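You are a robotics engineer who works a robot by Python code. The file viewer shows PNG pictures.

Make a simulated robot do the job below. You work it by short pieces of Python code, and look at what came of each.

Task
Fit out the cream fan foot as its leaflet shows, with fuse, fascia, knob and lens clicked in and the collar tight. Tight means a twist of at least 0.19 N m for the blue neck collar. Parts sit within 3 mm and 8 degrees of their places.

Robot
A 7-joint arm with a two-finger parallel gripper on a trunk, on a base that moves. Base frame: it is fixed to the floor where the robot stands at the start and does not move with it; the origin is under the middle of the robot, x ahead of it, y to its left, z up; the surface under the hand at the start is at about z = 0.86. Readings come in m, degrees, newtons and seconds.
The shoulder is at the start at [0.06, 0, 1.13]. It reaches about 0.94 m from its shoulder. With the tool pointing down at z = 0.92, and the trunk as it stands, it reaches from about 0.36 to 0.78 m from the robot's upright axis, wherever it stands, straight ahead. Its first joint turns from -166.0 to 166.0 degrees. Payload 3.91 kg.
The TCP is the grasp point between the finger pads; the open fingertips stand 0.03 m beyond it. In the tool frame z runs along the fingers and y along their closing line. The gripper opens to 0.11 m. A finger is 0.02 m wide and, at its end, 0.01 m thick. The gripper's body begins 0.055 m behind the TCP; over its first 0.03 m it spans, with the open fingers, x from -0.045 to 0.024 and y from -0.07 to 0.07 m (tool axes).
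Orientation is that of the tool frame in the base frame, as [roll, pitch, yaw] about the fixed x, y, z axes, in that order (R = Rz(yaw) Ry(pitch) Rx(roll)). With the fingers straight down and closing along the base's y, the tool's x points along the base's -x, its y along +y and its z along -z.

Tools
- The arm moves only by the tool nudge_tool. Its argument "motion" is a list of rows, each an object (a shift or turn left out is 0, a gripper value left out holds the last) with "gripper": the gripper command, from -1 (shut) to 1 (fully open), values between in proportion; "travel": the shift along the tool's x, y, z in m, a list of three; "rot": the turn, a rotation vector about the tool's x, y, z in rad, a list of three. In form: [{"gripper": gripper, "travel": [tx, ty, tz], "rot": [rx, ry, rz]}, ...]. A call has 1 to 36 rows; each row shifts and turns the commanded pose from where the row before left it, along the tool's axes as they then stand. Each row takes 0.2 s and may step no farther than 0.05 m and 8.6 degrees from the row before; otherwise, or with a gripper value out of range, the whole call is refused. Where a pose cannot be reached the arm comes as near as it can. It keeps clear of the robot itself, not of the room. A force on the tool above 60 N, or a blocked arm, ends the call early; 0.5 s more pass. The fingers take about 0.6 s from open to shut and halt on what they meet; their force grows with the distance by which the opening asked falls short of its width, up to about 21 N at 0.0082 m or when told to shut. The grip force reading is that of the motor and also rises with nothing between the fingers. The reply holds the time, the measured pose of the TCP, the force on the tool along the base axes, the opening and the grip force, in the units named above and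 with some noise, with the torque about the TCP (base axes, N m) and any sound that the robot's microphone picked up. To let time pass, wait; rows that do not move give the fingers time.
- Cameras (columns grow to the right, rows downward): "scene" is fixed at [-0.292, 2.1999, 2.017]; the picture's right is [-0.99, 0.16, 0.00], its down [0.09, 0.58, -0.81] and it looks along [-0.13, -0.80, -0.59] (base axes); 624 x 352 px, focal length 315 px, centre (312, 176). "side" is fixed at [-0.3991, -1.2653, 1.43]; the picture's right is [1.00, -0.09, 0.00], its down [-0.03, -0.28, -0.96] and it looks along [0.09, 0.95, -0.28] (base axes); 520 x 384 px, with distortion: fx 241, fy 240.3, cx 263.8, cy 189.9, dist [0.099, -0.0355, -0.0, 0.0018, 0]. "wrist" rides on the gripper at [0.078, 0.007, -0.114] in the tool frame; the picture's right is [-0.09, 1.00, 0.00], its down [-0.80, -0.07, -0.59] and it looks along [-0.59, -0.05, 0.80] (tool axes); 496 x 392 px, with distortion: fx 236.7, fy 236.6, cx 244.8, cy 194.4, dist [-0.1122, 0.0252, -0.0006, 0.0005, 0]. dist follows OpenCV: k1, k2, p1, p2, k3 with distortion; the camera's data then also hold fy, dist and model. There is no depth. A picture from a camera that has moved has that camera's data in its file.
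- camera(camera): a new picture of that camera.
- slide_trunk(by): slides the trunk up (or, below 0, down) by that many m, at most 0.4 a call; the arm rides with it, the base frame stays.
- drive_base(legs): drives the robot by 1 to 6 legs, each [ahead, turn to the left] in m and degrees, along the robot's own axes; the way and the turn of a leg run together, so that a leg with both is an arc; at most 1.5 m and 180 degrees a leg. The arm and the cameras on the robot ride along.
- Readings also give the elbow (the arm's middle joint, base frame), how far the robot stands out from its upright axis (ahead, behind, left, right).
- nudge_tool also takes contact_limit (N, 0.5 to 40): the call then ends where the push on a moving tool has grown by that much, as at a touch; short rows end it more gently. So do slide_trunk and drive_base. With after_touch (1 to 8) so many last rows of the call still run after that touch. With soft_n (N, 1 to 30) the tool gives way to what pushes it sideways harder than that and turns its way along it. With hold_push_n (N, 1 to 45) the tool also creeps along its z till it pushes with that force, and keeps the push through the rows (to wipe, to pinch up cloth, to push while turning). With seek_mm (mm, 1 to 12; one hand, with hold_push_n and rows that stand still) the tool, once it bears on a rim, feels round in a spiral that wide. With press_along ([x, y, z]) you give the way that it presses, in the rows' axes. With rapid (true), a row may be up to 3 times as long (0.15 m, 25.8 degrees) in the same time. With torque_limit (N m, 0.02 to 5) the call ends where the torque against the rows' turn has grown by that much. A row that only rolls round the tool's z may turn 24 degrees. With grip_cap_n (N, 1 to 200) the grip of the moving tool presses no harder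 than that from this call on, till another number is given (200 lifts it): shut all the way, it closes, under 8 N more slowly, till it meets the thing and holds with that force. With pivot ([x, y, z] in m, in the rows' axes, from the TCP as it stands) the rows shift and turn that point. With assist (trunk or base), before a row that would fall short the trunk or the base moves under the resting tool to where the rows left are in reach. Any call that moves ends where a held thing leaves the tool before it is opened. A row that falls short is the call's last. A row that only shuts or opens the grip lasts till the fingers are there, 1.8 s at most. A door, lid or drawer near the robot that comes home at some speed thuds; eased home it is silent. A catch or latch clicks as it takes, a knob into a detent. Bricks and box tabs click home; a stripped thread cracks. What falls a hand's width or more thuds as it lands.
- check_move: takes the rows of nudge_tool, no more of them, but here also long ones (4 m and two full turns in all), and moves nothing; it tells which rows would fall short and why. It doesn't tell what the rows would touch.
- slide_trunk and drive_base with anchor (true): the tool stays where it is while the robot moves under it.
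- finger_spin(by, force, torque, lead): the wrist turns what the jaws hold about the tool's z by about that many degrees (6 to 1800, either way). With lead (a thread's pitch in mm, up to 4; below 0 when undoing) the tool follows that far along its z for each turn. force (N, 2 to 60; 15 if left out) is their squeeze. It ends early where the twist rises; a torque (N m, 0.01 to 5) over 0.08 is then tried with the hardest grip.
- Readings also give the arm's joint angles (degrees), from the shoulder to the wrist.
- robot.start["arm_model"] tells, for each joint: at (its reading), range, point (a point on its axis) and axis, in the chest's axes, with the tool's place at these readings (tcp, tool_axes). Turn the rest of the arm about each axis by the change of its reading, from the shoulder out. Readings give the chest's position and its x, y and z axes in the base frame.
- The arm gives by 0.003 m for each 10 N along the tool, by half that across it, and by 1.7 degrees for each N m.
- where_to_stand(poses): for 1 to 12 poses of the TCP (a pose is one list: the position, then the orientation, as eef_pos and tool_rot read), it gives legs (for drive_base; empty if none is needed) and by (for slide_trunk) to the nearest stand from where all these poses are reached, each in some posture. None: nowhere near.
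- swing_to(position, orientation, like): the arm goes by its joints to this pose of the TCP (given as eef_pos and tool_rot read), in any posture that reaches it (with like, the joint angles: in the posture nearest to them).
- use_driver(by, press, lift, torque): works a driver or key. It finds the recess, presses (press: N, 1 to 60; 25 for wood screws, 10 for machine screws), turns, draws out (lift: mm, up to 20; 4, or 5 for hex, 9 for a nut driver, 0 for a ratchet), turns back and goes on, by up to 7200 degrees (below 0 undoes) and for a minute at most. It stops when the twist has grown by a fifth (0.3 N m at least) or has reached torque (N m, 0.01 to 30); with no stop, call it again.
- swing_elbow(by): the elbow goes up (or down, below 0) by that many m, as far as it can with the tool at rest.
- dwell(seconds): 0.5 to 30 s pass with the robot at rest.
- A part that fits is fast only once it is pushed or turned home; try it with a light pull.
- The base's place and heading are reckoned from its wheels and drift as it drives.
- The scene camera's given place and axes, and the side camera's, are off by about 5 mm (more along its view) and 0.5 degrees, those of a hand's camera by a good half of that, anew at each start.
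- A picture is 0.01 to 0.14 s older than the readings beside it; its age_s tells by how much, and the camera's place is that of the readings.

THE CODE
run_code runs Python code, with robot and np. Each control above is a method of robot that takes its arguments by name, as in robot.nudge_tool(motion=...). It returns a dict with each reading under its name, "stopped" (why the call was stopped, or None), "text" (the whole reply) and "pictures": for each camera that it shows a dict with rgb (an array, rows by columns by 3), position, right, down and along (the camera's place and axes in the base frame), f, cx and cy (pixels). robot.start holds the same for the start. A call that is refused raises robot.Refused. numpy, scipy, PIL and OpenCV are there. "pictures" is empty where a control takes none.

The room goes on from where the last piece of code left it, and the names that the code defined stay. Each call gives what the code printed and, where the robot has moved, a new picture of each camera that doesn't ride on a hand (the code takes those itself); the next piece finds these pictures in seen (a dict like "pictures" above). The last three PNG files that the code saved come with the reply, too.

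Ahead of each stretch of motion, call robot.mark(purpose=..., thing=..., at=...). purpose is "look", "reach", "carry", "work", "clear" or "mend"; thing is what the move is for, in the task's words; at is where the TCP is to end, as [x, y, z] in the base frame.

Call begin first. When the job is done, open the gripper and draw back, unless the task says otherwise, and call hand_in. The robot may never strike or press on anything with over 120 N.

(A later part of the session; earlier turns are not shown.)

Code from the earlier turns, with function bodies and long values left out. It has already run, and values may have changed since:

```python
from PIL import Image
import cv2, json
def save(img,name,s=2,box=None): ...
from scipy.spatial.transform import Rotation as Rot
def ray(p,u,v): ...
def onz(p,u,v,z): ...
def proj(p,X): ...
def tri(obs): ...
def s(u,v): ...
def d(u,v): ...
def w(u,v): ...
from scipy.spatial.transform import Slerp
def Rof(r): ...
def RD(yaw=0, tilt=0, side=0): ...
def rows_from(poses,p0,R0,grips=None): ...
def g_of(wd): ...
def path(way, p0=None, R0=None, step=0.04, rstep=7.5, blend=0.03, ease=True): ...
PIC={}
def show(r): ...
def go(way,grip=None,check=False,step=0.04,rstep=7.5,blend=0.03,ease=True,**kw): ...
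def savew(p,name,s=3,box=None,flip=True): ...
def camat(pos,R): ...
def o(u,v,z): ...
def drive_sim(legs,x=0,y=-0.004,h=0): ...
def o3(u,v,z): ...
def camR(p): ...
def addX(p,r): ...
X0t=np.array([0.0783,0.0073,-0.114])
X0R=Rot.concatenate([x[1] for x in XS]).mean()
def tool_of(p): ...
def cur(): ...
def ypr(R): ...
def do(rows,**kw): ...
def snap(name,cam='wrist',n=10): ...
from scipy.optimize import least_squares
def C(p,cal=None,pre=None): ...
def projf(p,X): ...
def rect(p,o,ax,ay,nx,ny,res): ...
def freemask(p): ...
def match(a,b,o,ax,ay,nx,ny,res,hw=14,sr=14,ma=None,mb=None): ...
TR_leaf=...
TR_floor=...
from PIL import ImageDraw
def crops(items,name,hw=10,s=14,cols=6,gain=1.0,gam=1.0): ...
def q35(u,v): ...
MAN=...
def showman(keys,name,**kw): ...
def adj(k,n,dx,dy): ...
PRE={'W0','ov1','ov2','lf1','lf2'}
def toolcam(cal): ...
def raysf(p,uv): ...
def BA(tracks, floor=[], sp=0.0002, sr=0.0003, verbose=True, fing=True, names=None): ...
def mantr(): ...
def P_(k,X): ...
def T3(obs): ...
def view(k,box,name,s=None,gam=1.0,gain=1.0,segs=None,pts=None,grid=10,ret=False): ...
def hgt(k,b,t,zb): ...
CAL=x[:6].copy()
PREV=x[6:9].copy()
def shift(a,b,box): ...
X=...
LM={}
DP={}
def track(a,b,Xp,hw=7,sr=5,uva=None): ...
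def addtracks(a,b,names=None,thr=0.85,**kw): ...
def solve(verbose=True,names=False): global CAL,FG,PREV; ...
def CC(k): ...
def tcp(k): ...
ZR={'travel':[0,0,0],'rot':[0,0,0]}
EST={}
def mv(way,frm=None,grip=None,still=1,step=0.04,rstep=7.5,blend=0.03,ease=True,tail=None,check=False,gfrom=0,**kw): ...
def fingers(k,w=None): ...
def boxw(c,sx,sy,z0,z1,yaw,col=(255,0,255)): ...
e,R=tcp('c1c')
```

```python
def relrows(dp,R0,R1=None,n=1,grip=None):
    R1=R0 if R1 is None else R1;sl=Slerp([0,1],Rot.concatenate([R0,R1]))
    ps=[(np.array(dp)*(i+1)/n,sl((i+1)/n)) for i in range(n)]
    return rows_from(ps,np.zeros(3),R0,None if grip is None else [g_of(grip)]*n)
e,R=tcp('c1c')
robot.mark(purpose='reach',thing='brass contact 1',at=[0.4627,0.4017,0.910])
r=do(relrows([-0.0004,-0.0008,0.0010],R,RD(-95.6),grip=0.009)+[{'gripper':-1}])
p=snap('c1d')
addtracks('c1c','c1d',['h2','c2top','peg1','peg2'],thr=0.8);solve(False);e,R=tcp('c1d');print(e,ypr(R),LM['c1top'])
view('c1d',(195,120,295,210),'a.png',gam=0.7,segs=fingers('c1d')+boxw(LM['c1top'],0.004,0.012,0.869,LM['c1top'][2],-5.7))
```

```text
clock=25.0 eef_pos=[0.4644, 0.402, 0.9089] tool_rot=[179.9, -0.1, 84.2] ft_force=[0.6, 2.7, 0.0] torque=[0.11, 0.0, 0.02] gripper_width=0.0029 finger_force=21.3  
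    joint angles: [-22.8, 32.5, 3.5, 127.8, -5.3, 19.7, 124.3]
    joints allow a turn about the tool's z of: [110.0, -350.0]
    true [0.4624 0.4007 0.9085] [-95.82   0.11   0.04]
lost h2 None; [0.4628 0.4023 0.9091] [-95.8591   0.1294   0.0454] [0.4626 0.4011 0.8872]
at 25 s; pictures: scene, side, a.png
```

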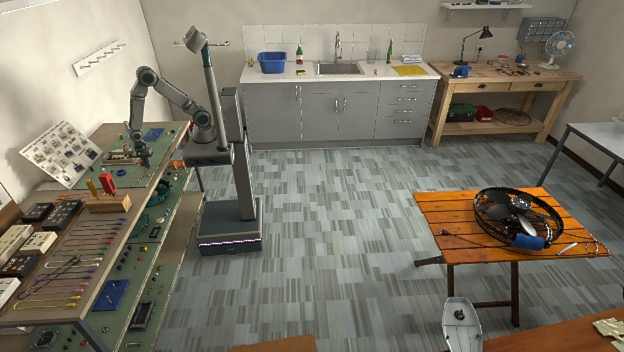

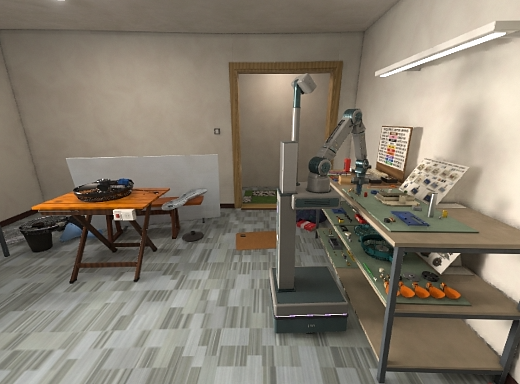

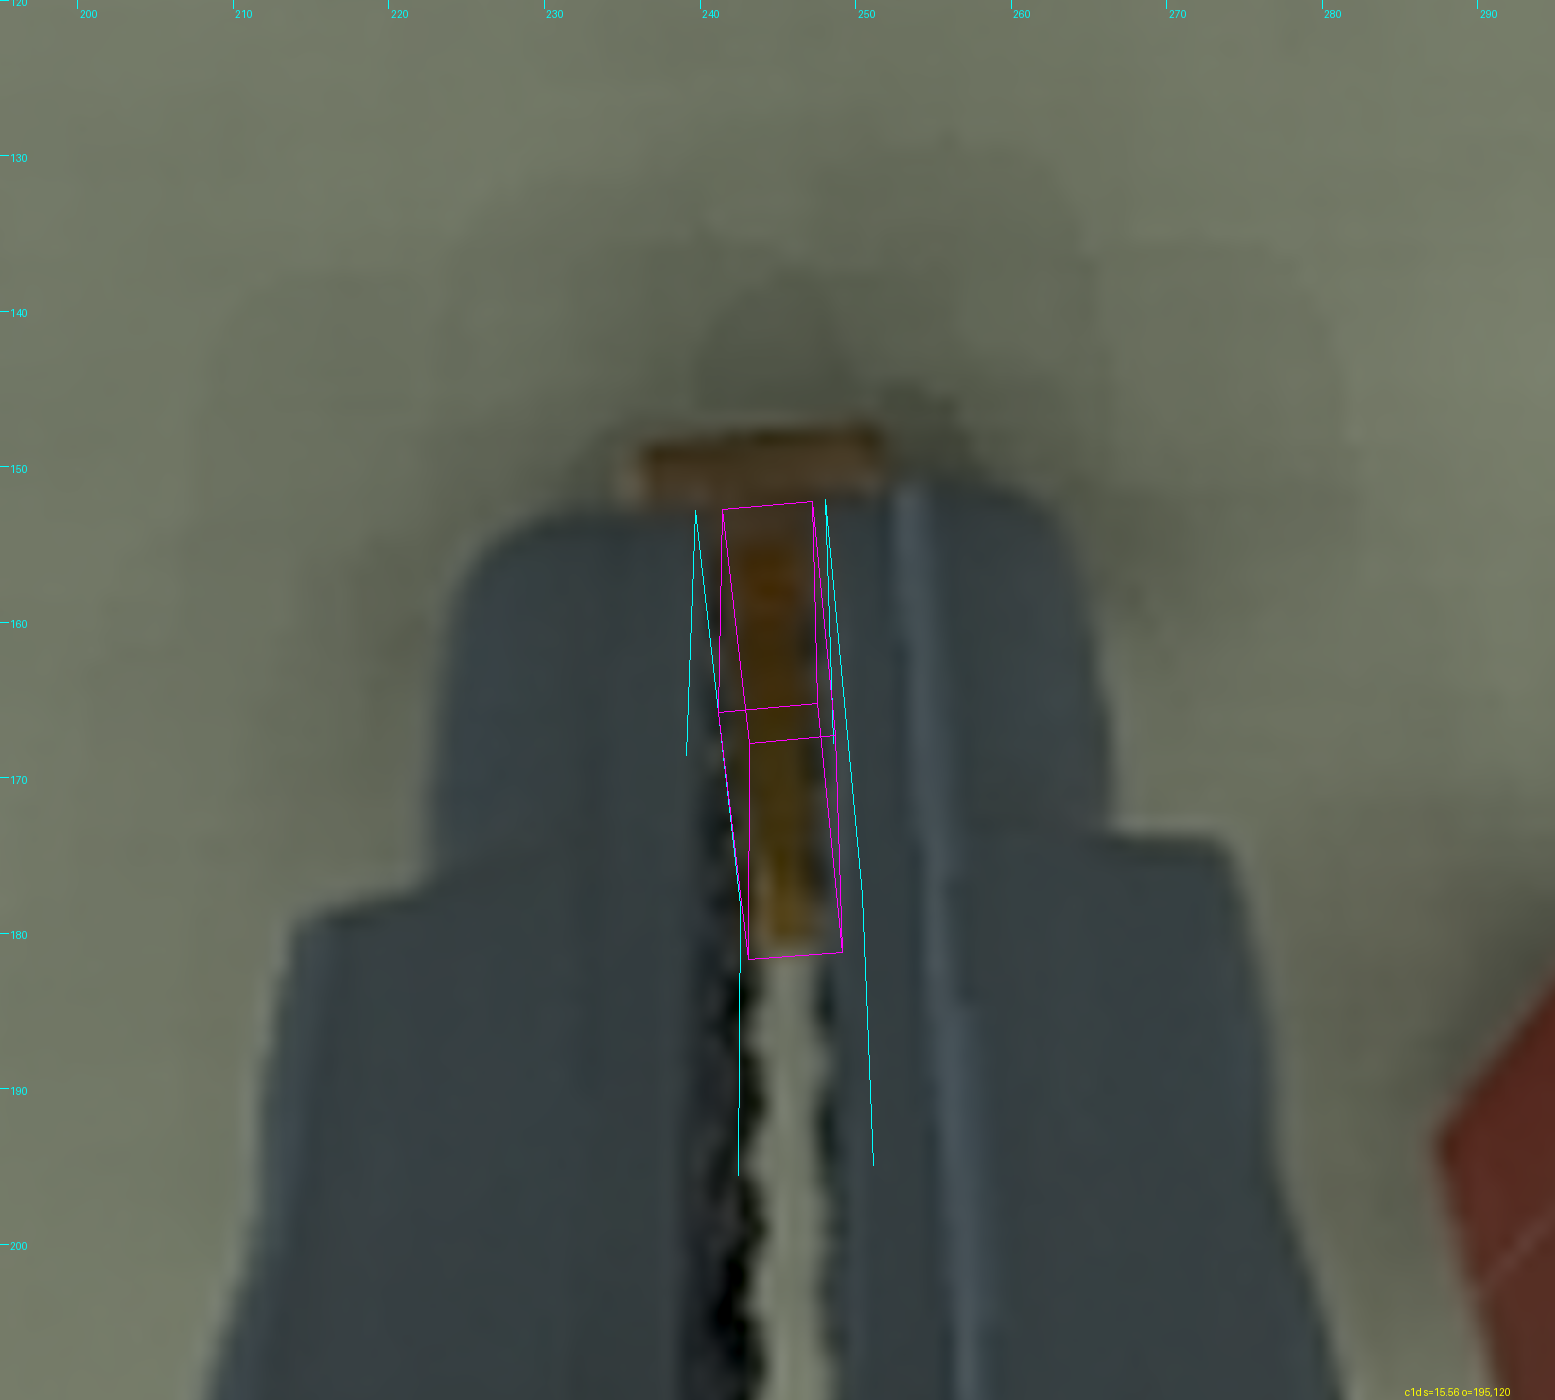

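```python
robot.mark(purpose='carry',thing='brass contact 1',at=[0.7265,0.2686,0.943])
e,R=tcp('c1d')
r=mv([((e[0],e[1],0.935),R),((e[0]+0.01,e[1]-0.004,0.975),RD(-90)),((0.70,0.278,0.975),RD(-10)),((0.7265,0.2686,0.962),RD(-5.5)),((0.7265,0.2686,0.944),RD(-5.5))],frm='c1d',step=0.03,blend=0.012,still=2)
p=snap('s4a')
view('s4a',(0,0,496,260),'b.png',gam=0.7,pts=list(LM.values()),grid=50)
view('s4a',(170,30,330,190),'a.png',gam=0.55)
```

```text
clock=28.6 eef_pos=[0.7264, 0.2676, 0.9447] tool_rot=[-179.8, 0.2, 174.5] ft_force=[0.4, -0.1, -0.3] torque=[0.01, 0.0, -0.01] gripper_width=0.0029 finger_force=21.3  
    mean force: [-0.23, 0.11, -0.14]
    joint angles: [10.8, 54.5, 26.1, 76.4, -26.2, 54.8, 24.1]
    joints allow a turn about the tool's z of: [190.0, -210.0]
    true [0.7262 0.2678 0.9451] [-5.55  0.09 -0.13]
at 29 s; pictures: scene, side, b.png, a.png
```

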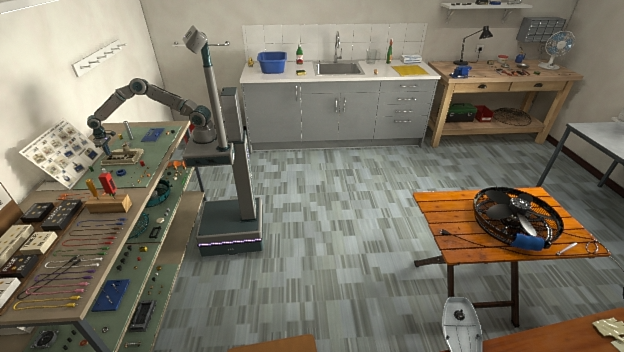

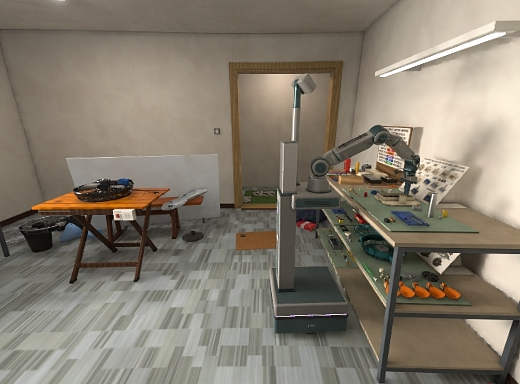

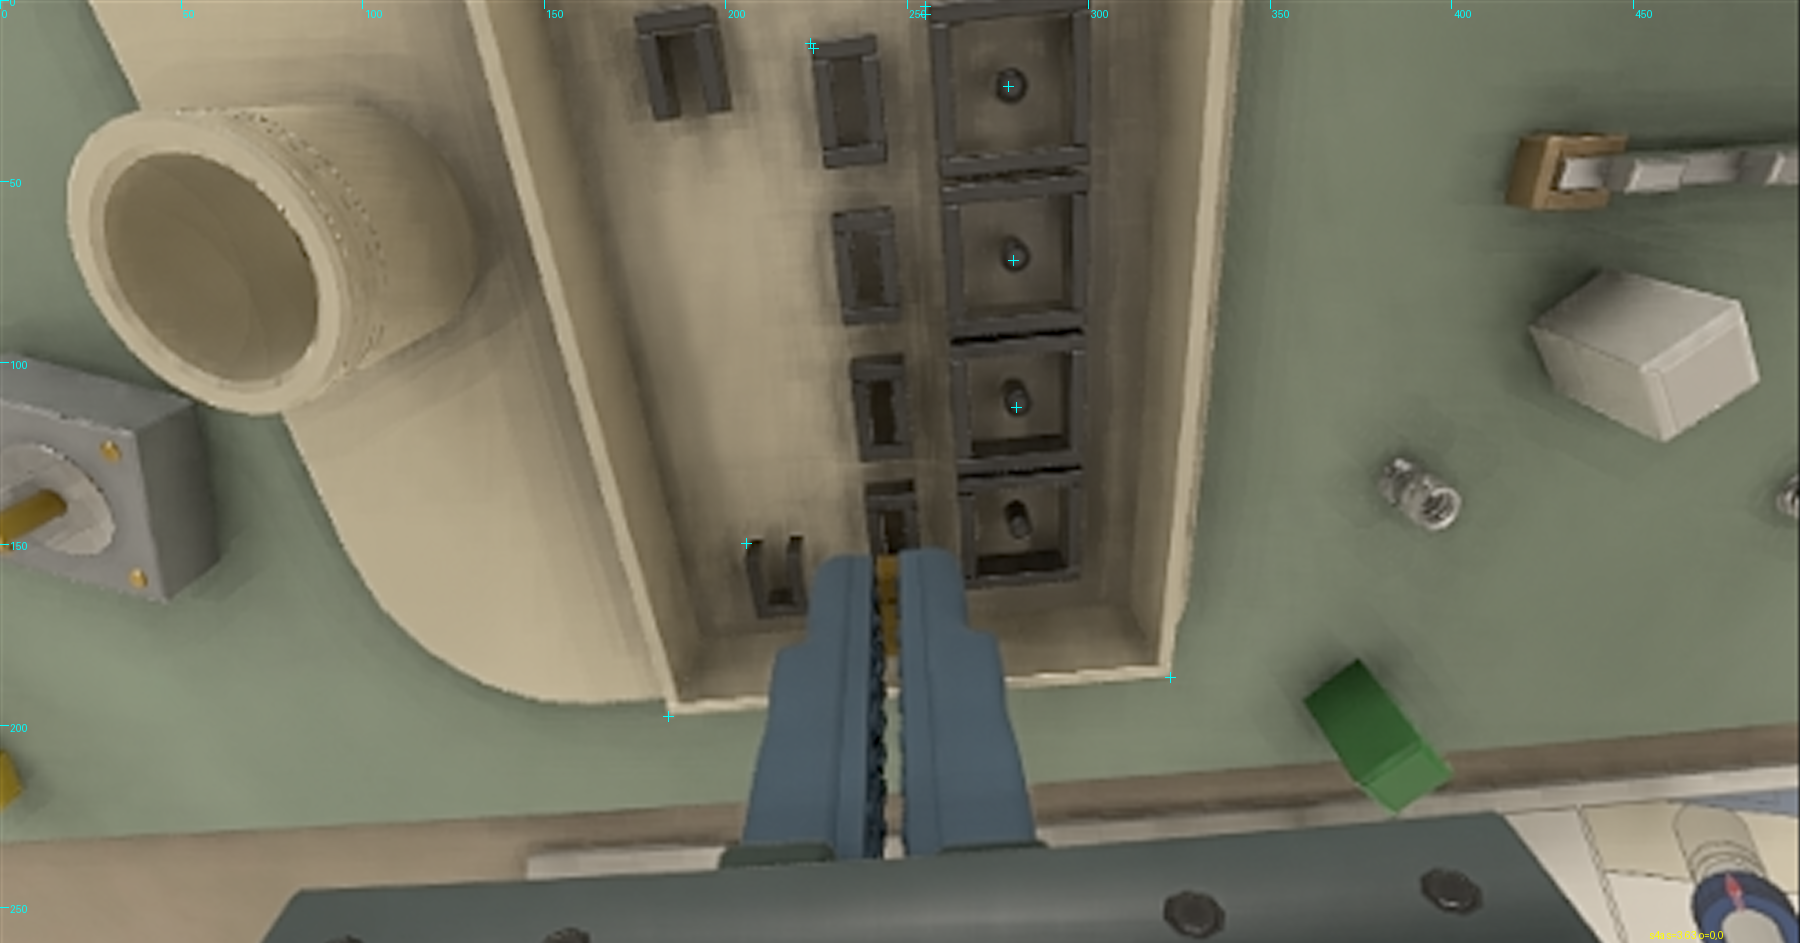

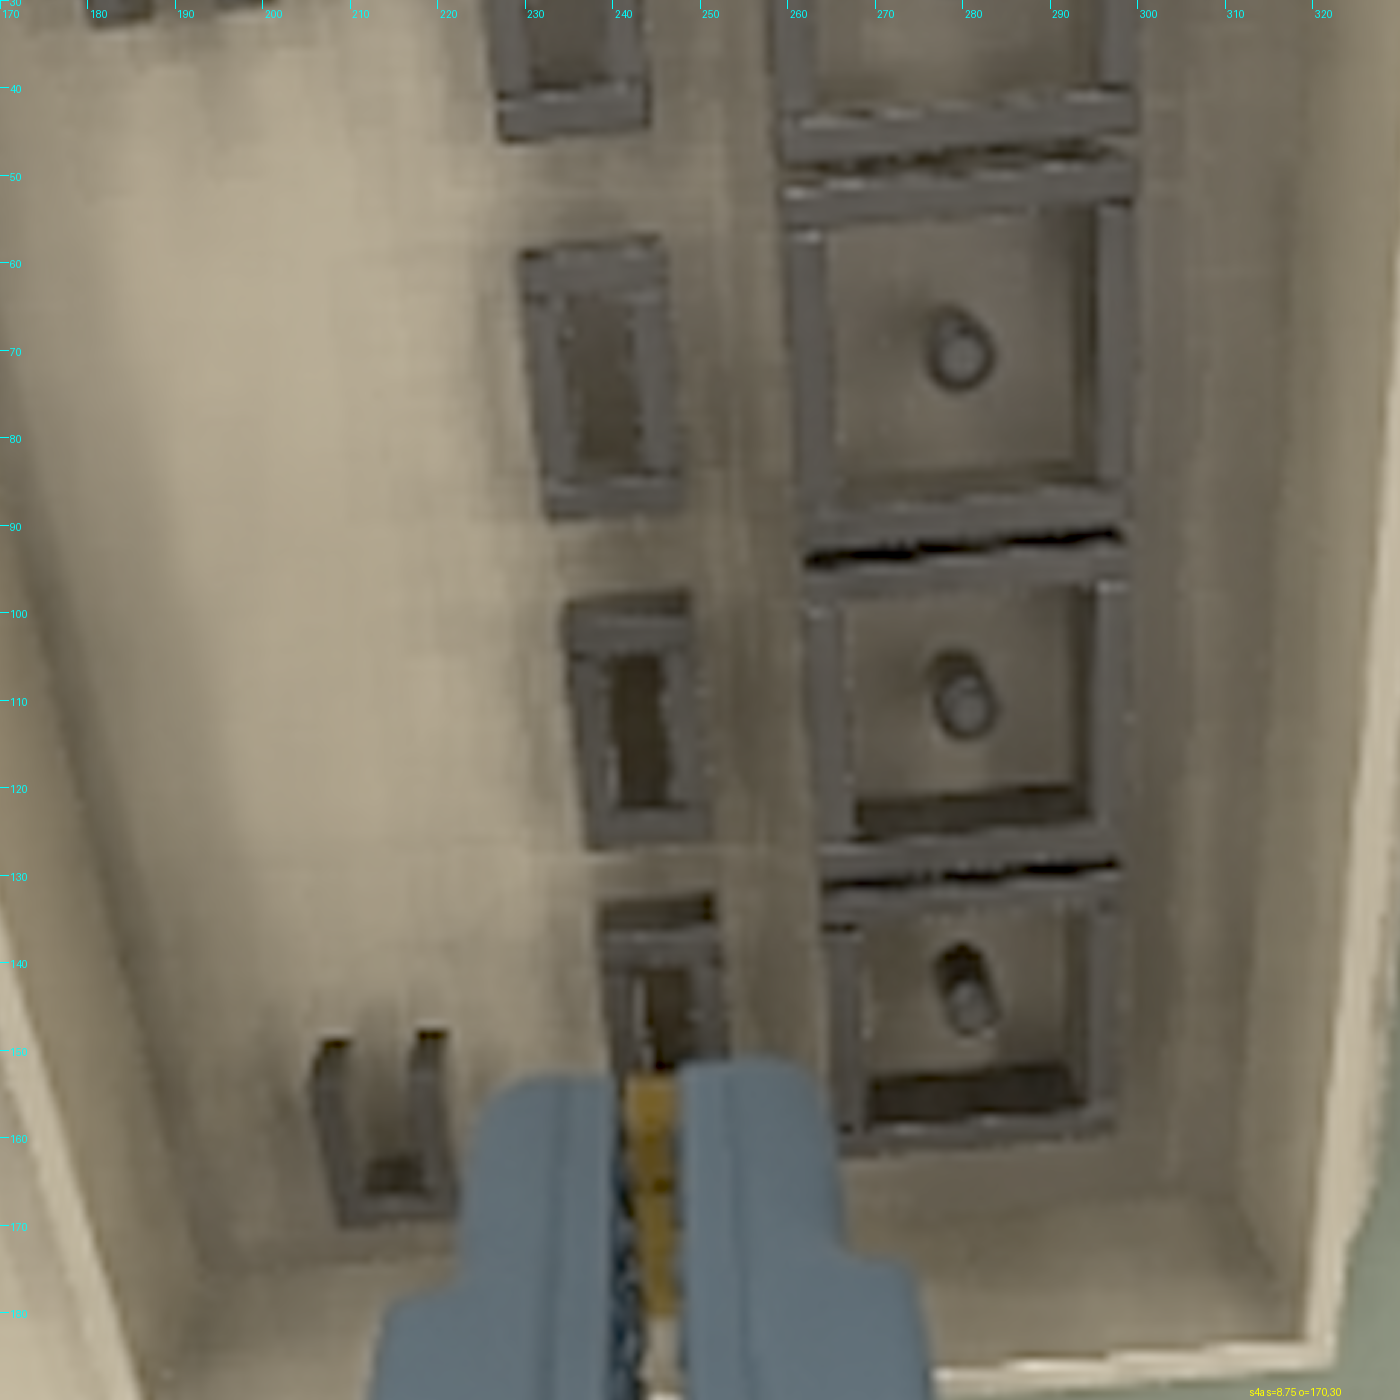

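```python
for n,uv in dict(slotAt=(223.7,12.1),pinA=(278.5,23.4),pinB=(279.9,70.6),pinC=(280.6,111.4),forkDb=(206.0,149.1),rimC=(322.8,186.0),rimD=(183.8,196.7)).items(): MAN[n]['s4a']=uv
MAN['slotCb']={'s4a':(234.3,99.1),'c1a':(459.3,211.3),'ov2':(448.3,47.0),'ov1':(239.8,145.2)}
MAN['slotCf']={'s4a':(251.7,125.8),'c1a':(481.0,206.3),'ov2':(467.8,39.7)}
MAN['slotDt']={'s4a':(238.6,136.6),'c1a':(483.0,212.0),'ov2':(469.0,48.2),'ov1':(240.7,160.3)}
MAN['screw1']={'s4a':(110/3.63,450/3.63),'ov1':(20+1281/10-0.5,120+303/10-0.5),'ov2':q35(1437,521)}
solve(names=True)
crops([('',k,*MAN[n][k]) for n in ['slotAt','slotCb','slotCf','slotDt','screw1','rimC','rimD'] for k in MAN[n]],'b.png',gam=0.6)
def ortho(k,c,yaw,z,sx,sy,name=None,res=None,gam=0.6,grid=0.005,segs=None,gain=1.0):
    # level view at height z: right = +y of the frame, down = +x of the frame (as the wrist camera sees it at yaw 0)
    res=res or max(sy/1700,sx/1300);a=np.radians(yaw);ex=np.array([np.cos(a),np.sin(a),0]);ey=np.array([-np.sin(a),np.cos(a),0])
    o=np.array([c[0],c[1],z])-ex*sx/2-ey*sy/2;cam=CC(k)
    I,J=np.meshgrid(np.arange(int(sy/res)),np.arange(int(sx/res)));Xs=o+res*(I.reshape(-1,1)*ey+J.reshape(-1,1)*ex)
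    uv=projf(cam,Xs).astype(np.float32).reshape(*I.shape,2)
    im=cv2.remap(PIC[k].get('f32',PIC[k]['rgb']).astype(np.float32),uv[...,0],uv[...,1],cv2.INTER_CUBIC)
    im=Image.fromarray((255*(im.clip(0,255)*gain/255).clip(0,1)**gam).astype(np.uint8));dr=ImageDraw.Draw(im)
    if grid:
        for i in range(-int(sx/2/grid),int(sx/2/grid)+1):
            b=(i*grid+sx/2)/res;dr.text((2,b-5),f'{i*grid*1e3:.0f}',fill=(0,255,255))
            for j in range(-int(sy/2/grid),int(sy/2/grid)+1):
                a_=(j*grid+sy/2)/res;dr.line([(a_-2,b),(a_+2,b)],fill=(0,255,255));dr.line([(a_,b-2),(a_,b+2)],fill=(0,255,255))
                if i==0: dr.text((a_-6,2),f'{j*grid*1e3:.0f}',fill=(0,255,255))
    for sg,col in segs or []:
        dr.line([(((q-o)@ey)/res,((q-o)@ex)/res) for q in sg],fill=col)
    dr.text((im.width-190,im.height-13),f'{k} z={z:.4f} {res*1e3:.4f}mm/px',fill=(255,255,0))
    if name: im.save(name)
    return im
ortho('s4a',(0.687,0.273),-5.5,0.889,0.12,0.10,'a.png',res=0.00008)
print(tcp('s4a')[0],ypr(tcp('s4a')[1]))
```

```text
cal mm [-0.574  -0.6626  5.9728] +- [0.4605 0.2994 1.1331] deg [-0.1276 -0.0018  0.2582] +- [0.0888 0.0912 0.0806]
pre [-0.0042  0.0035  0.002 ] finger [ 0.0486 -0.1083  2.5084 -0.2978] rms 0.31093067954600123 cost 88.77449375621673 252
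   W0 [-0.87  0.41  0.23] [0.02 0.03 0.02] rms 0.16 10
   c1a [-0.54  0.1  -0.11] [-0.01  0.08 -0.01] rms 0.3 31
   c1b [ 0.56 -0.38  0.24] [-0.02 -0.02  0.07] rms 0.17 17
   c1c [-0.24  0.05 -0.7 ] [-0.    0.   -0.04] rms 0.24 4
   c1d [0.35 1.59 0.62] [ 0.01 -0.02 -0.04] rms 0.45 3
   lf1 [ 0.61 -0.71 -0.3 ] [-0.    0.01 -0.02] rms 0.08 47
   lf2 [-0.03  0.9   0.53] [ 0.01 -0.01  0.02] rms 0.03 35
   ov1 [-1.23  0.44 -0.26] [-0.    0.03  0.02] rms 0.33 35
   ov2 [ 1.52 -1.04 -0.02] [-0.03 -0.06 -0.03] rms 0.23 19
   ov3 [-0.25 -1.22 -0.48] [ 0.02 -0.01 -0.02] rms 0.61 40
   s4a [ 0.12 -0.14  0.23] [-0.01 -0.    0.03] rms 0.08 11
rimA [0.5552 0.2326 0.9052] 0.35
rimB [0.5636 0.3384 0.9068] 0.51
rimC [0.7596 0.3214 0.9065] 0.12
rimD [0.7484 0.2152 0.9082] 0.47
peg1 [0.5276 0.3951 0.8751] 0.7
peg2 [0.5325 0.4447 0.8745] 0.35
peg3 [0.5372 0.494  0.8748] 0.14
peg4 [0.5423 0.5441 0.8752] 0.26
fhole [0.5561 0.0128 0.8787] 0.12
fcor [0.4919 0.0594 0.8799] 0.73
shaft [0.6764 0.0946 0.9129] 0.02
lens [0.4377 0.4955 0.883 ] 0.38
redc [0.502  0.3587 0.9073] 0.25
slotAt [0.6389 0.2716 0.8886] 0.52
slotAb [0.6389 0.2716 0.8816] 0.21
wellAt [0.6373 0.2904 0.8911] 0.25
wellAb [0.6377 0.2906 0.8816] 0.22
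pinA [0.6505 0.3016 0.8906] 0.28
pinB [0.6765 0.2993 0.891 ] 0.41
pinC [0.7027 0.2968 0.8906] 0.34
forkDb [0.7248 0.2362 0.8812] 0.53
h1 [0.4625 0.4013 0.8751] 0.17
h2 [0.4673 0.4511 0.8755] 0.37
c1top [0.4625 0.4012 0.8875] 0.39
c2top [0.4674 0.4506 0.8889] 0.94
slotCb [0.6904 0.2667 0.8835] 0.91
slotCf [0.7097 0.2754 0.8895] 0.38
slotDt [0.7163 0.2646 0.8891] 0.59
screw1 [0.6719 0.1135 0.8924] 0.18
[0.7263 0.2677 0.9453] [-5.5224  0.0967 -0.1365]
at 29 s; pictures: b.png, a.png
```

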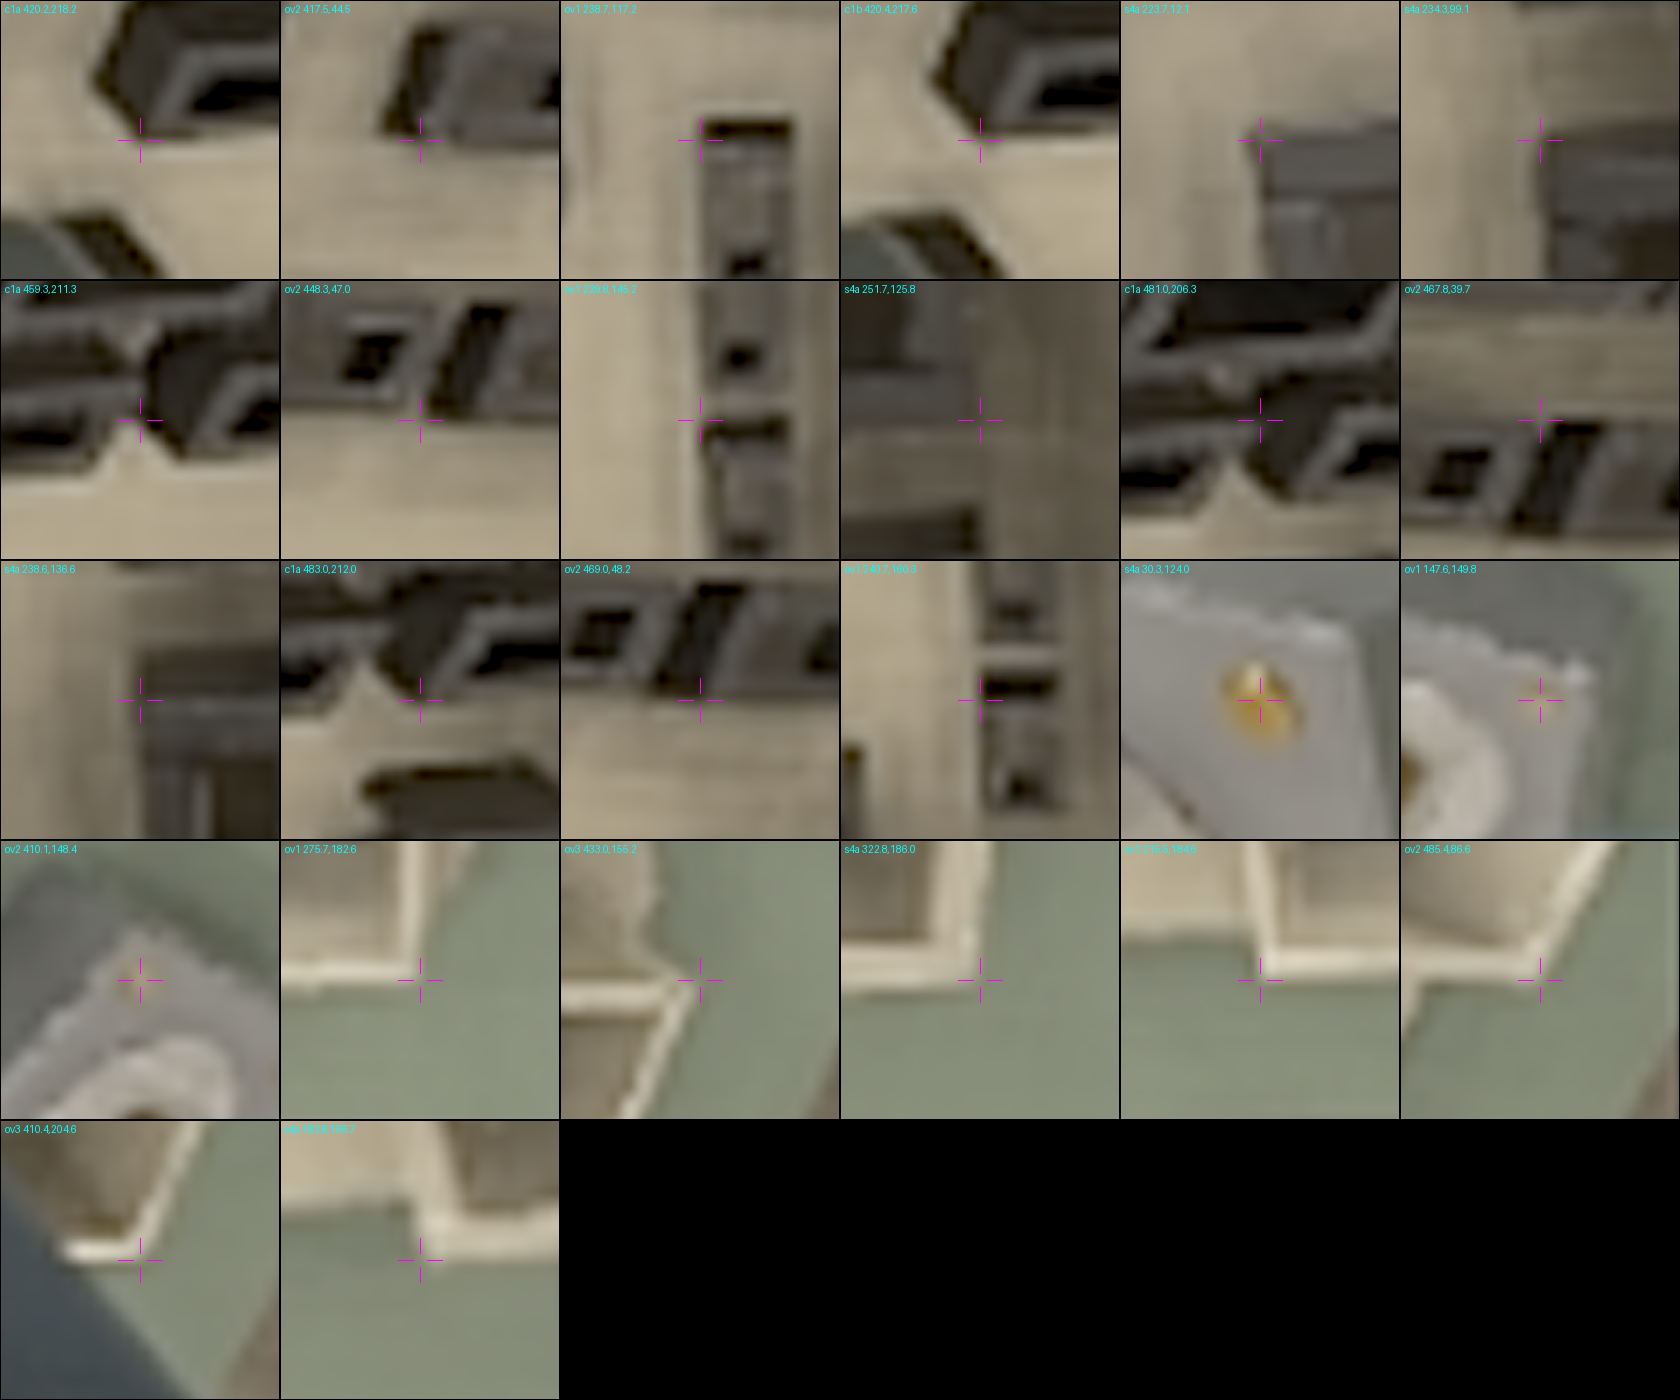

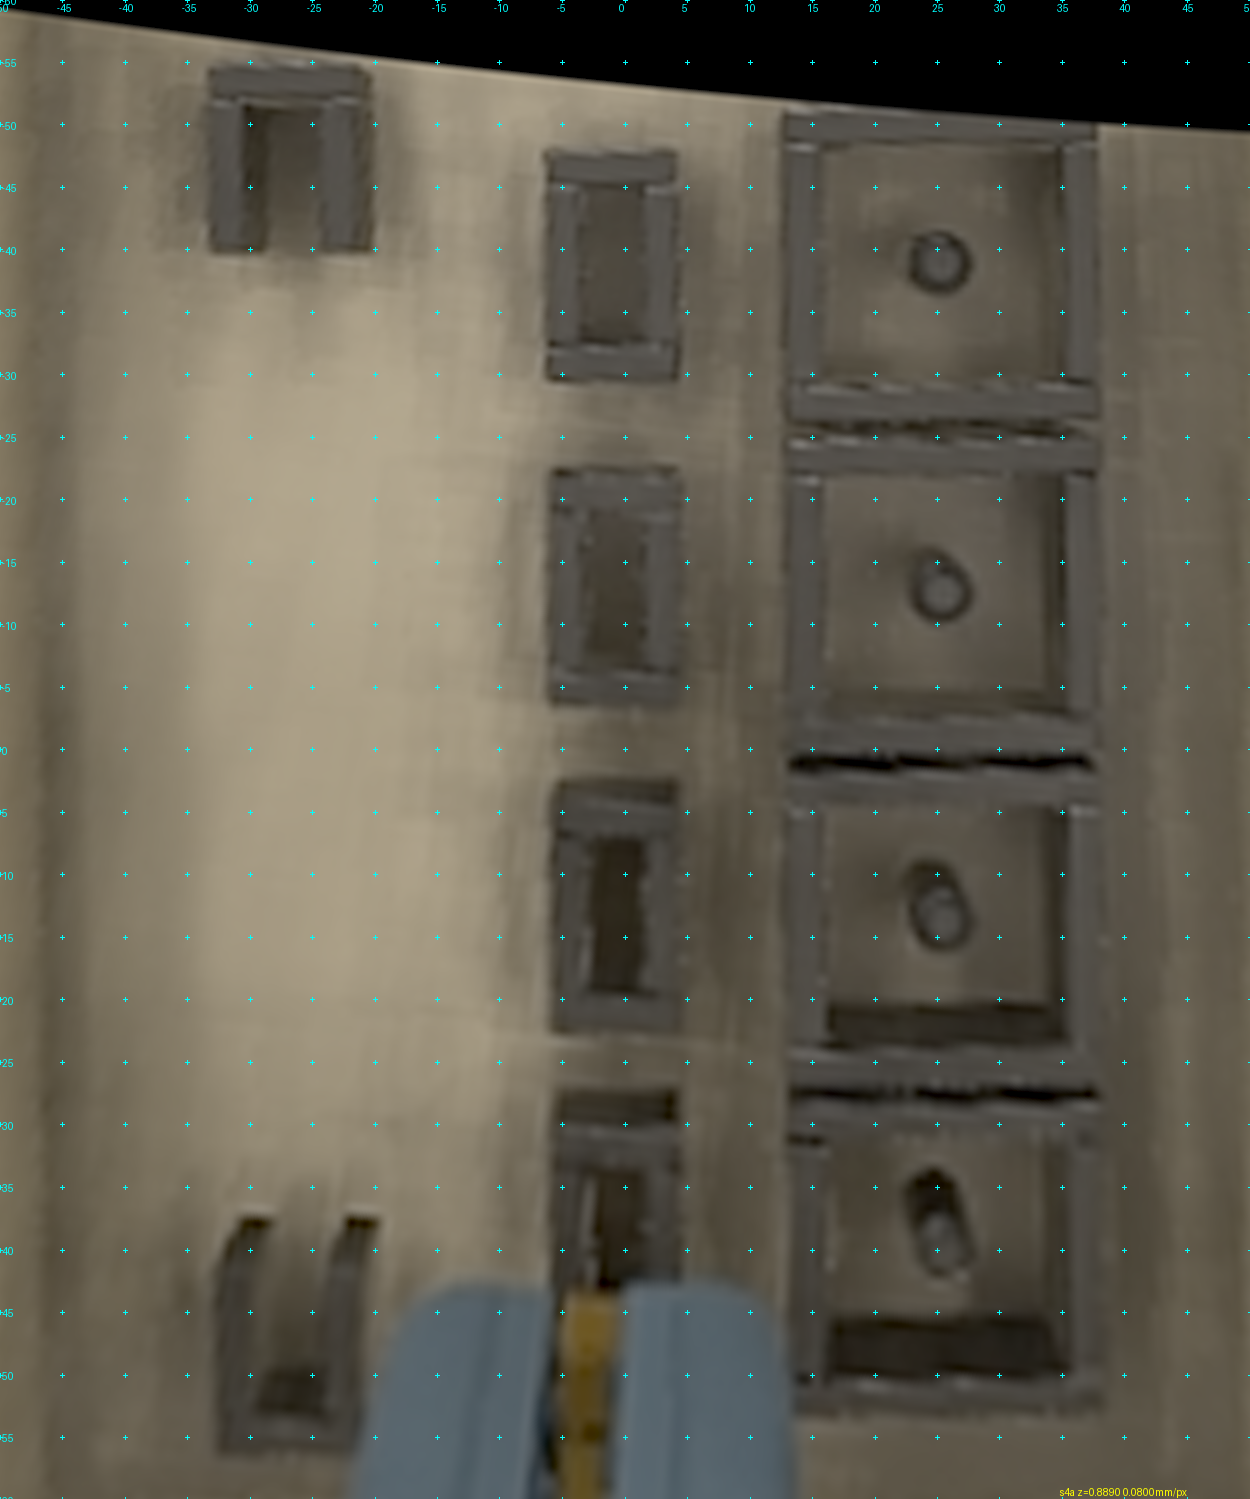

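```python
a_=np.radians(-5.5);FO=np.array([0.687,0.273,0])+0.00025*np.array([np.cos(a_),np.sin(a_),0])-0.0008*np.array([-np.sin(a_),np.cos(a_),0]);FY=-5.25
def F(x,y,z): return FO+Rot.from_euler('z',FY,degrees=True).apply([x/1e3,y/1e3,0])+[0,0,z]
def Finv(P):
    q=Rot.from_euler('z',-FY,degrees=True).apply(np.array(P)-FO);return np.array([q[0]*1e3,q[1]*1e3,q[2]])
SX=[-39,-13,13,39];ZF=0.8816;ZS=0.8888;ZW=0.8908
def circ(c,r,z,col=(255,0,255)): 
    t=np.linspace(0,2*np.pi,41);return [(np.c_[c[0]+r*np.cos(t),c[1]+r*np.sin(t),np.full(41,z)],col)]
def footsegs():
    o=[]
    for sx in SX:
        o+=boxw(F(sx,0,0),0.018,0.010,None,ZS,FY)+boxw(F(sx,26,0),0.0246,0.0246,None,ZW,FY)+circ(F(sx,26,0),0.002,ZW)
    return o
def intool(u,v,z): return onz(toolcam(CAL),u,v,z)
print(intool(244.6,153.2,0.040),intool(246,180.3,0.022),intool(241.7,154,0.04),intool(247.6,153.5,0.04))
FROZEN={}
def refpts(k,lst): return [(k,F(*q)) for q in lst]
REF=refpts('s4a',[(sx+dx,0,ZS) for sx in SX for dx in (-7,7)][:-1]+[(sx,y,ZW) for sx in (-26,0,26) for y in (15,37)]+[(sx,26,ZW) for sx in SX]+[(50,15,ZW),(50,37,ZW),(-50,-26,0.889),(-41,-26,0.889),(41,-26,0.889),(53,-26,0.889)])
def occl(k,uv,m=8):
    w=PIC[k]['w'];tc=toolcam(CAL)
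    for s_ in (-1,1):
        q=[[x,s_*(w/2+y),z] for x,y,z in [(0.011,0,0.031),(0.011,0.012,0.031),(0.011,0.018,0.008),(0.011,0.022,-0.05),(-0.011,0,-0.05),(-0.011,0,0.031)]]
        if cv2.pointPolygonTest(cv2.convexHull(projf(tc,q).astype(np.float32)),(float(uv[0]),float(uv[1])),True)>-m: return True
    return uv[1]>246-uv[0]*0.052-m or uv[1]<m-2 or uv[0]<m or uv[0]>495-m
def loc(k,ref=None,hw=7,thr=0.8,verbose=True,block=None):
    DP.pop(k,None);ref=REF if ref is None else ref
    for it in range(2):
        ob=[]
        for a,Xp in ref:
            uv=P_(k,Xp)
            if occl(k,uv) or (block and block[0]<uv[0]<block[2] and block[1]<uv[1]<block[3]): continue
            t=track(a,k,Xp,hw=hw,sr=6 if it==0 else 3)
            if t and t[1]>thr: ob.append((Xp,t[0]))
        if len(ob)<2: print('loc: too few',len(ob));return tcp(k)
        Xs=np.array([o[0] for o in ob]);U=np.array([o[1] for o in ob])
        def res(d):
            DP[k]=d;e=(projf(CC(k),Xs)-U)/0.3;n=np.linalg.norm(e,axis=1,keepdims=True)
            return np.concatenate([(e/(1+(n/1.5)**2)**0.4).ravel(),d[:3]/0.0012,d[3:]/0.0012])
        s_=least_squares(res,DP.get(k,np.zeros(6)),x_scale=0.001);DP[k]=s_.x
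    er=np.linalg.norm(projf(CC(k),Xs)-U,axis=1);e,R=tcp(k)
    if verbose: print(f'loc {k}: n={len(ob)} med={np.median(er):.2f} corr',(DP[k][:3]*1e3).round(2),np.degrees(DP[k][3:]).round(2),'tcp',e,'foot',Finv(e),ypr(R).round(2))
    return e,R
def toolbox(k,c,sx,sy,z0,z1,col=(0,255,0)):
    e,R=tcp(k);return [(e+R.apply(sg),cl) for sg,cl in boxw(c,sx,sy,z0,z1,0,col)]
e,R=tcp('s4a');print(Finv(e),F(39,0,ZS))
view('s4a',(215,85,305,190),'a.png',s=11,gam=0.55,segs=footsegs()+toolbox('s4a',(-0.0007,0),0.012,0.0035,0.022,0.040))
```

```text
[ 0.0041 -0.      0.04  ] [-0.0065 -0.0001  0.022 ] [ 0.0037 -0.0021  0.04  ] [0.0037 0.002  0.04  ]
[39.4217 -0.8909  0.9453] [0.726  0.2686 0.8888]
at 29 s; pictures: a.png
```

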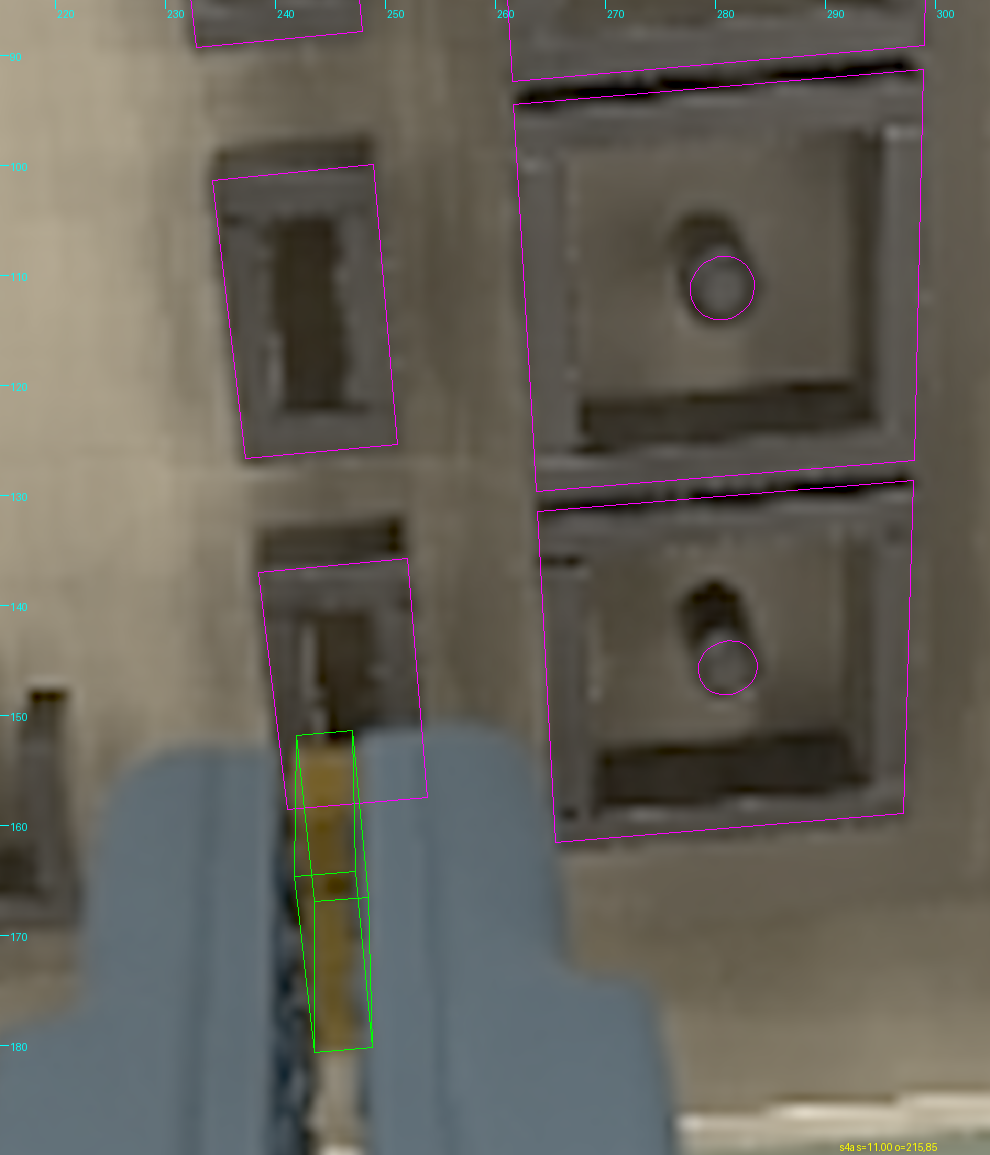

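```python
def rel(k,target,n=3,still=2,R1=None,grip=None,**kw):
    e,R=tcp(k);dp=np.array(target)-e;print('shift mm',(dp*1e3).round(2))
    return do(relrows(dp,R,R1,n=n,grip=grip)+[dict(ZR) for i in range(still)],**kw)
robot.mark(purpose='carry',thing='brass contact 1',at=F(38.1,0,0.920).tolist())
r=rel('s4a',F(38.1,0,0.9293))
snap('s4b');loc('s4b')
view('s4b',(215,105,305,190),'a.png',s=9,gam=0.55,segs=footsegs()+toolbox('s4b',(-0.0009,0),0.012,0.004,0.0223,0.0383))
```

```text
shift mm [ -1.23   1.01 -15.99]
clock=29.7 eef_pos=[0.7244, 0.267, 0.9299] tool_rot=[-179.8, 0.1, 174.4] ft_force=[0.4, 0.1, -0.2] torque=[-0.04, -0.02, -0.01] gripper_width=0.0029 finger_force=20.6  
    mean force: [-0.12, 0.1, -0.14]
    joint angles: [10.5, 55.6, 25.5, 77.1, -26.6, 53.1, 24.5]
    joints allow a turn about the tool's z of: [200.0, -220.0]
    true [0.7234 0.2677 0.93  ] [-5.6   0.08 -0.12]
loc s4b: n=18 med=0.25 corr [ 0.82  0.46 -0.26] [-0.   -0.01  0.03] tcp [0.7242 0.2682 0.9298] foot [37.2537 -0.6152  0.9298] [-5.56  0.09 -0.12]
at 30 s; pictures: scene, side, a.png
```

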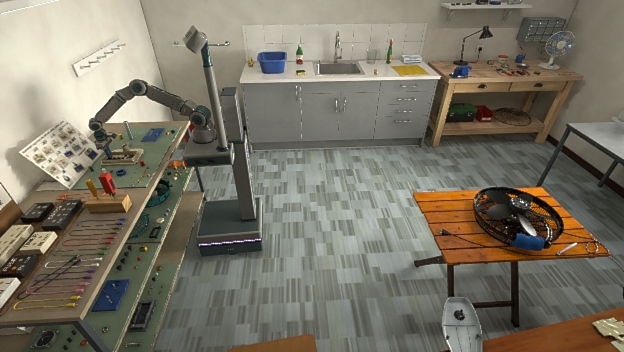

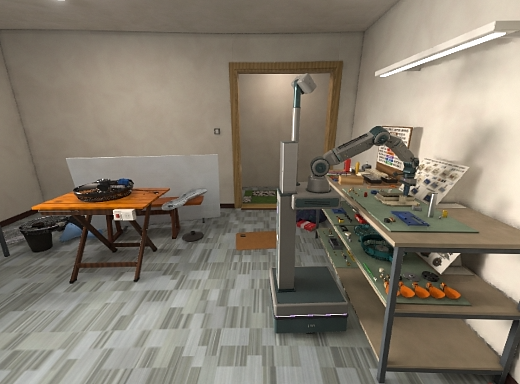

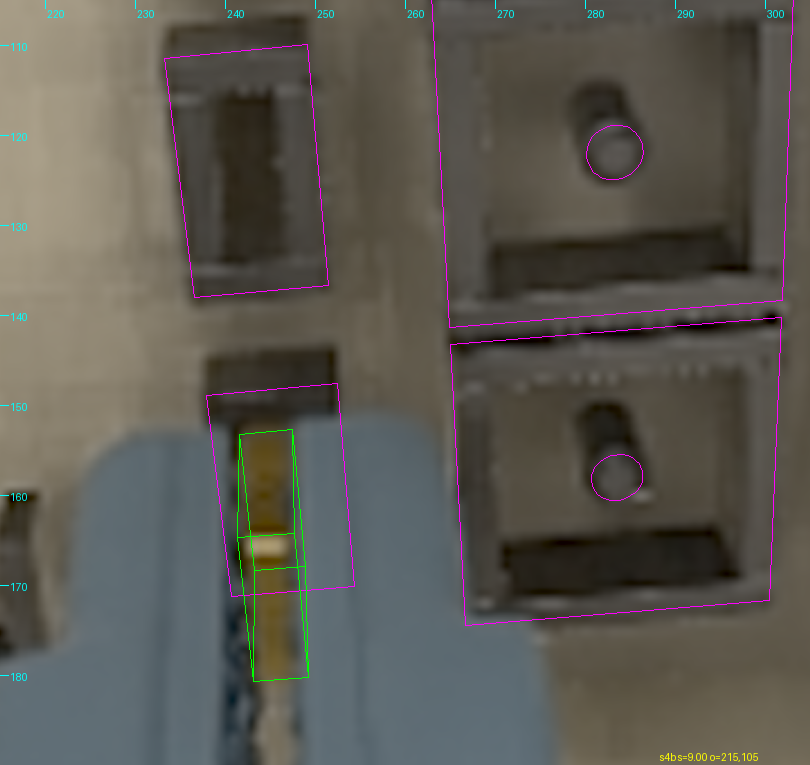

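```python
def fvec(dx,dy,dz): return Rot.from_euler('z',FY,degrees=True).apply([dx/1e3,dy/1e3,dz/1e3])
def steps(k,lst,**kw):
    # lst: shifts in mm along the foot's axes (optionally with an opening in mm)
    R=tcp(k)[1] if isinstance(k,str) else k;rows=[]
    for q in lst:
        row={'travel':[float(x) for x in R.inv().apply(fvec(*q[:3]))],'rot':[0,0,0]}
        if len(q)>3: row['gripper']=float(np.clip(g_of(q[3]/1e3),-1,1))
        rows.append(row)
    return do(rows,**kw)
robot.mark(purpose='carry',thing='brass contact 1',at=F(38.2,0,0.920).tolist())
r=steps('s4b',[(1.0,0.6,-1.0),(0,0,-1),(0,0,-1.5),(0,0,-2),(0,0,-2),(0,0,-1.5),(0,0,-1),(0,0,-1)],contact_limit=3)
snap('s4c');loc('s4c')
view('s4c',(215,105,305,190),'a.png',s=9,gam=0.55,segs=footsegs()+toolbox('s4c',(-0.0009,0),0.012,0.004,0.0223,0.0383))
```

```text
clock=31.0 eef_pos=[0.7255, 0.268, 0.9276] tool_rot=[-179.9, 0.1, 174.4] ft_force=[-3.5, 0.3, 0.5] torque=[-0.03, 0.09, 0.0] gripper_width=0.0029 finger_force=20.8 STOP stopped in row 4: the force on the tool changed by as much as was asked; the commanded pose now lies on the row's line, as far along as the tool got
    joint angles: [10.3, 55.9, 25.4, 76.4, -26.4, 53.5, 24.3]
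    joints allow a turn about the tool's z of: [200.0, -210.0]
    stopped in row 4: the force on the tool changed by as much as was asked; the commanded pose now lies on the row's line, as far along as the tool got
    true [0.7252 0.2692 0.929 ] [-5.6  -0.03 -0.13]
loc s4c: n=18 med=0.15 corr [ 0.32 -0.44 -0.1 ] [-0.   -0.    0.02] tcp [0.7256 0.2688 0.9289] foot [38.5504  0.1778  0.9289] [-5.57 -0.03 -0.13]
at 31 s; pictures: scene, side, a.png
```

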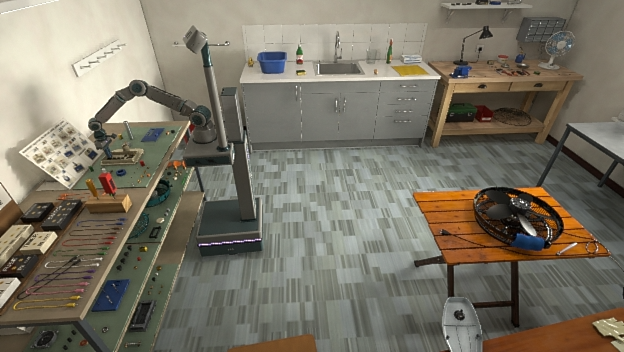

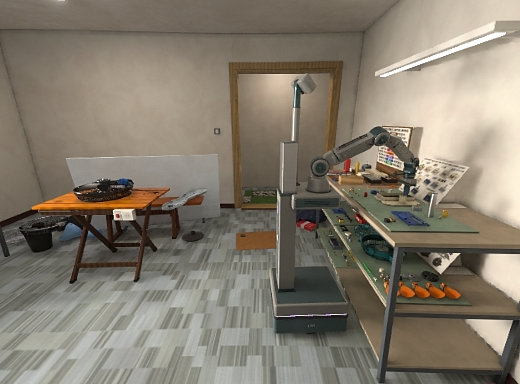

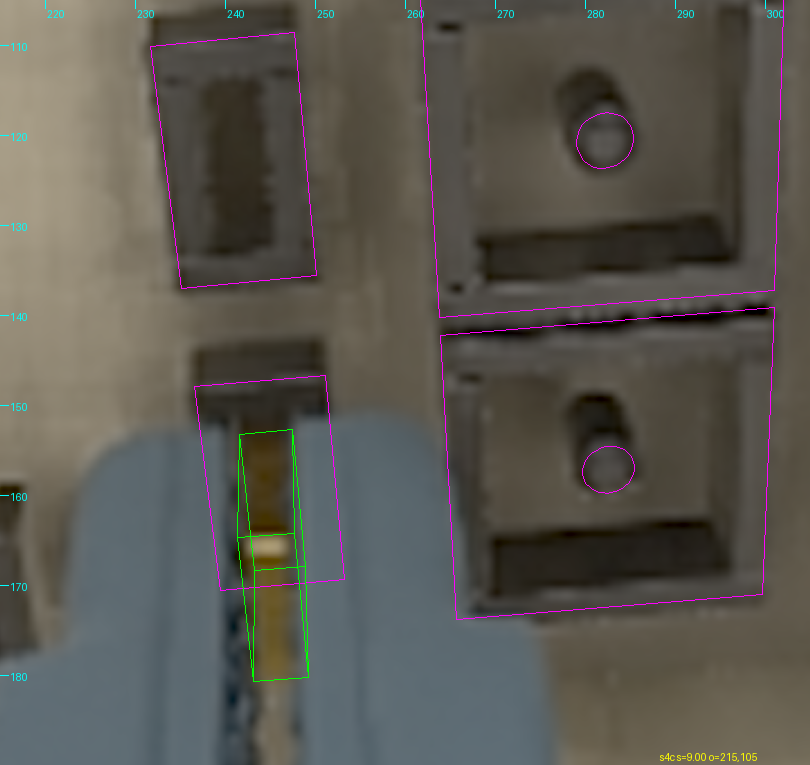

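```python
print('red bottom',T3([('c1a',*q35(1017,498)),('c1c',1093/3.63,647/3.63),('ov3',*q35(973,456))]))
print('green bottom',T3([('s4a',1358/3.63,658/3.63),('ov1',190+1032/9-.5,40+1263/9-.5),('ov3',*q35(1568,398))]))
print('white bottom',T3([('s4a',1610/3.63,268/3.63),('ov1',190+1275/9-.5,40+880/9-.5),('ov3',*q35(1407,322))]))
print('timer bottom',T3([('s4a',195/3.63,402/3.63),('ov1',20+1352/10-.5,120+222/10-.5),('ov2',*q35(1420,490))]))
r=robot.dwell(seconds=0.6);print(r['ft_force'],r['torque'],r['eef_pos'])
crops([('',k,245,166) for k in ['c1c','c1d','s4a','s4b','s4c']],'a.png',hw=22,s=8,cols=5,gam=0.55)
```

```text
red bottom (array([0.5005, 0.3804, 0.8705]), [0.0003, 0.0002, 0.0002])
green bottom (array([0.7893, 0.38  , 0.8721]), [0.0004, 0.0007, 0.0008])
white bottom (array([0.6993, 0.4228, 0.8721]), [0.0002, 0.0004, 0.0003])
timer bottom (array([0.6695, 0.1224, 0.8745]), [0.0005, 0.0013, 0.0012])
[-3.3, 1.1, 0.1] [0.0, 0.1, -0.01] [0.7256, 0.2681, 0.9277]
at 32 s; pictures: scene, side, a.png
```

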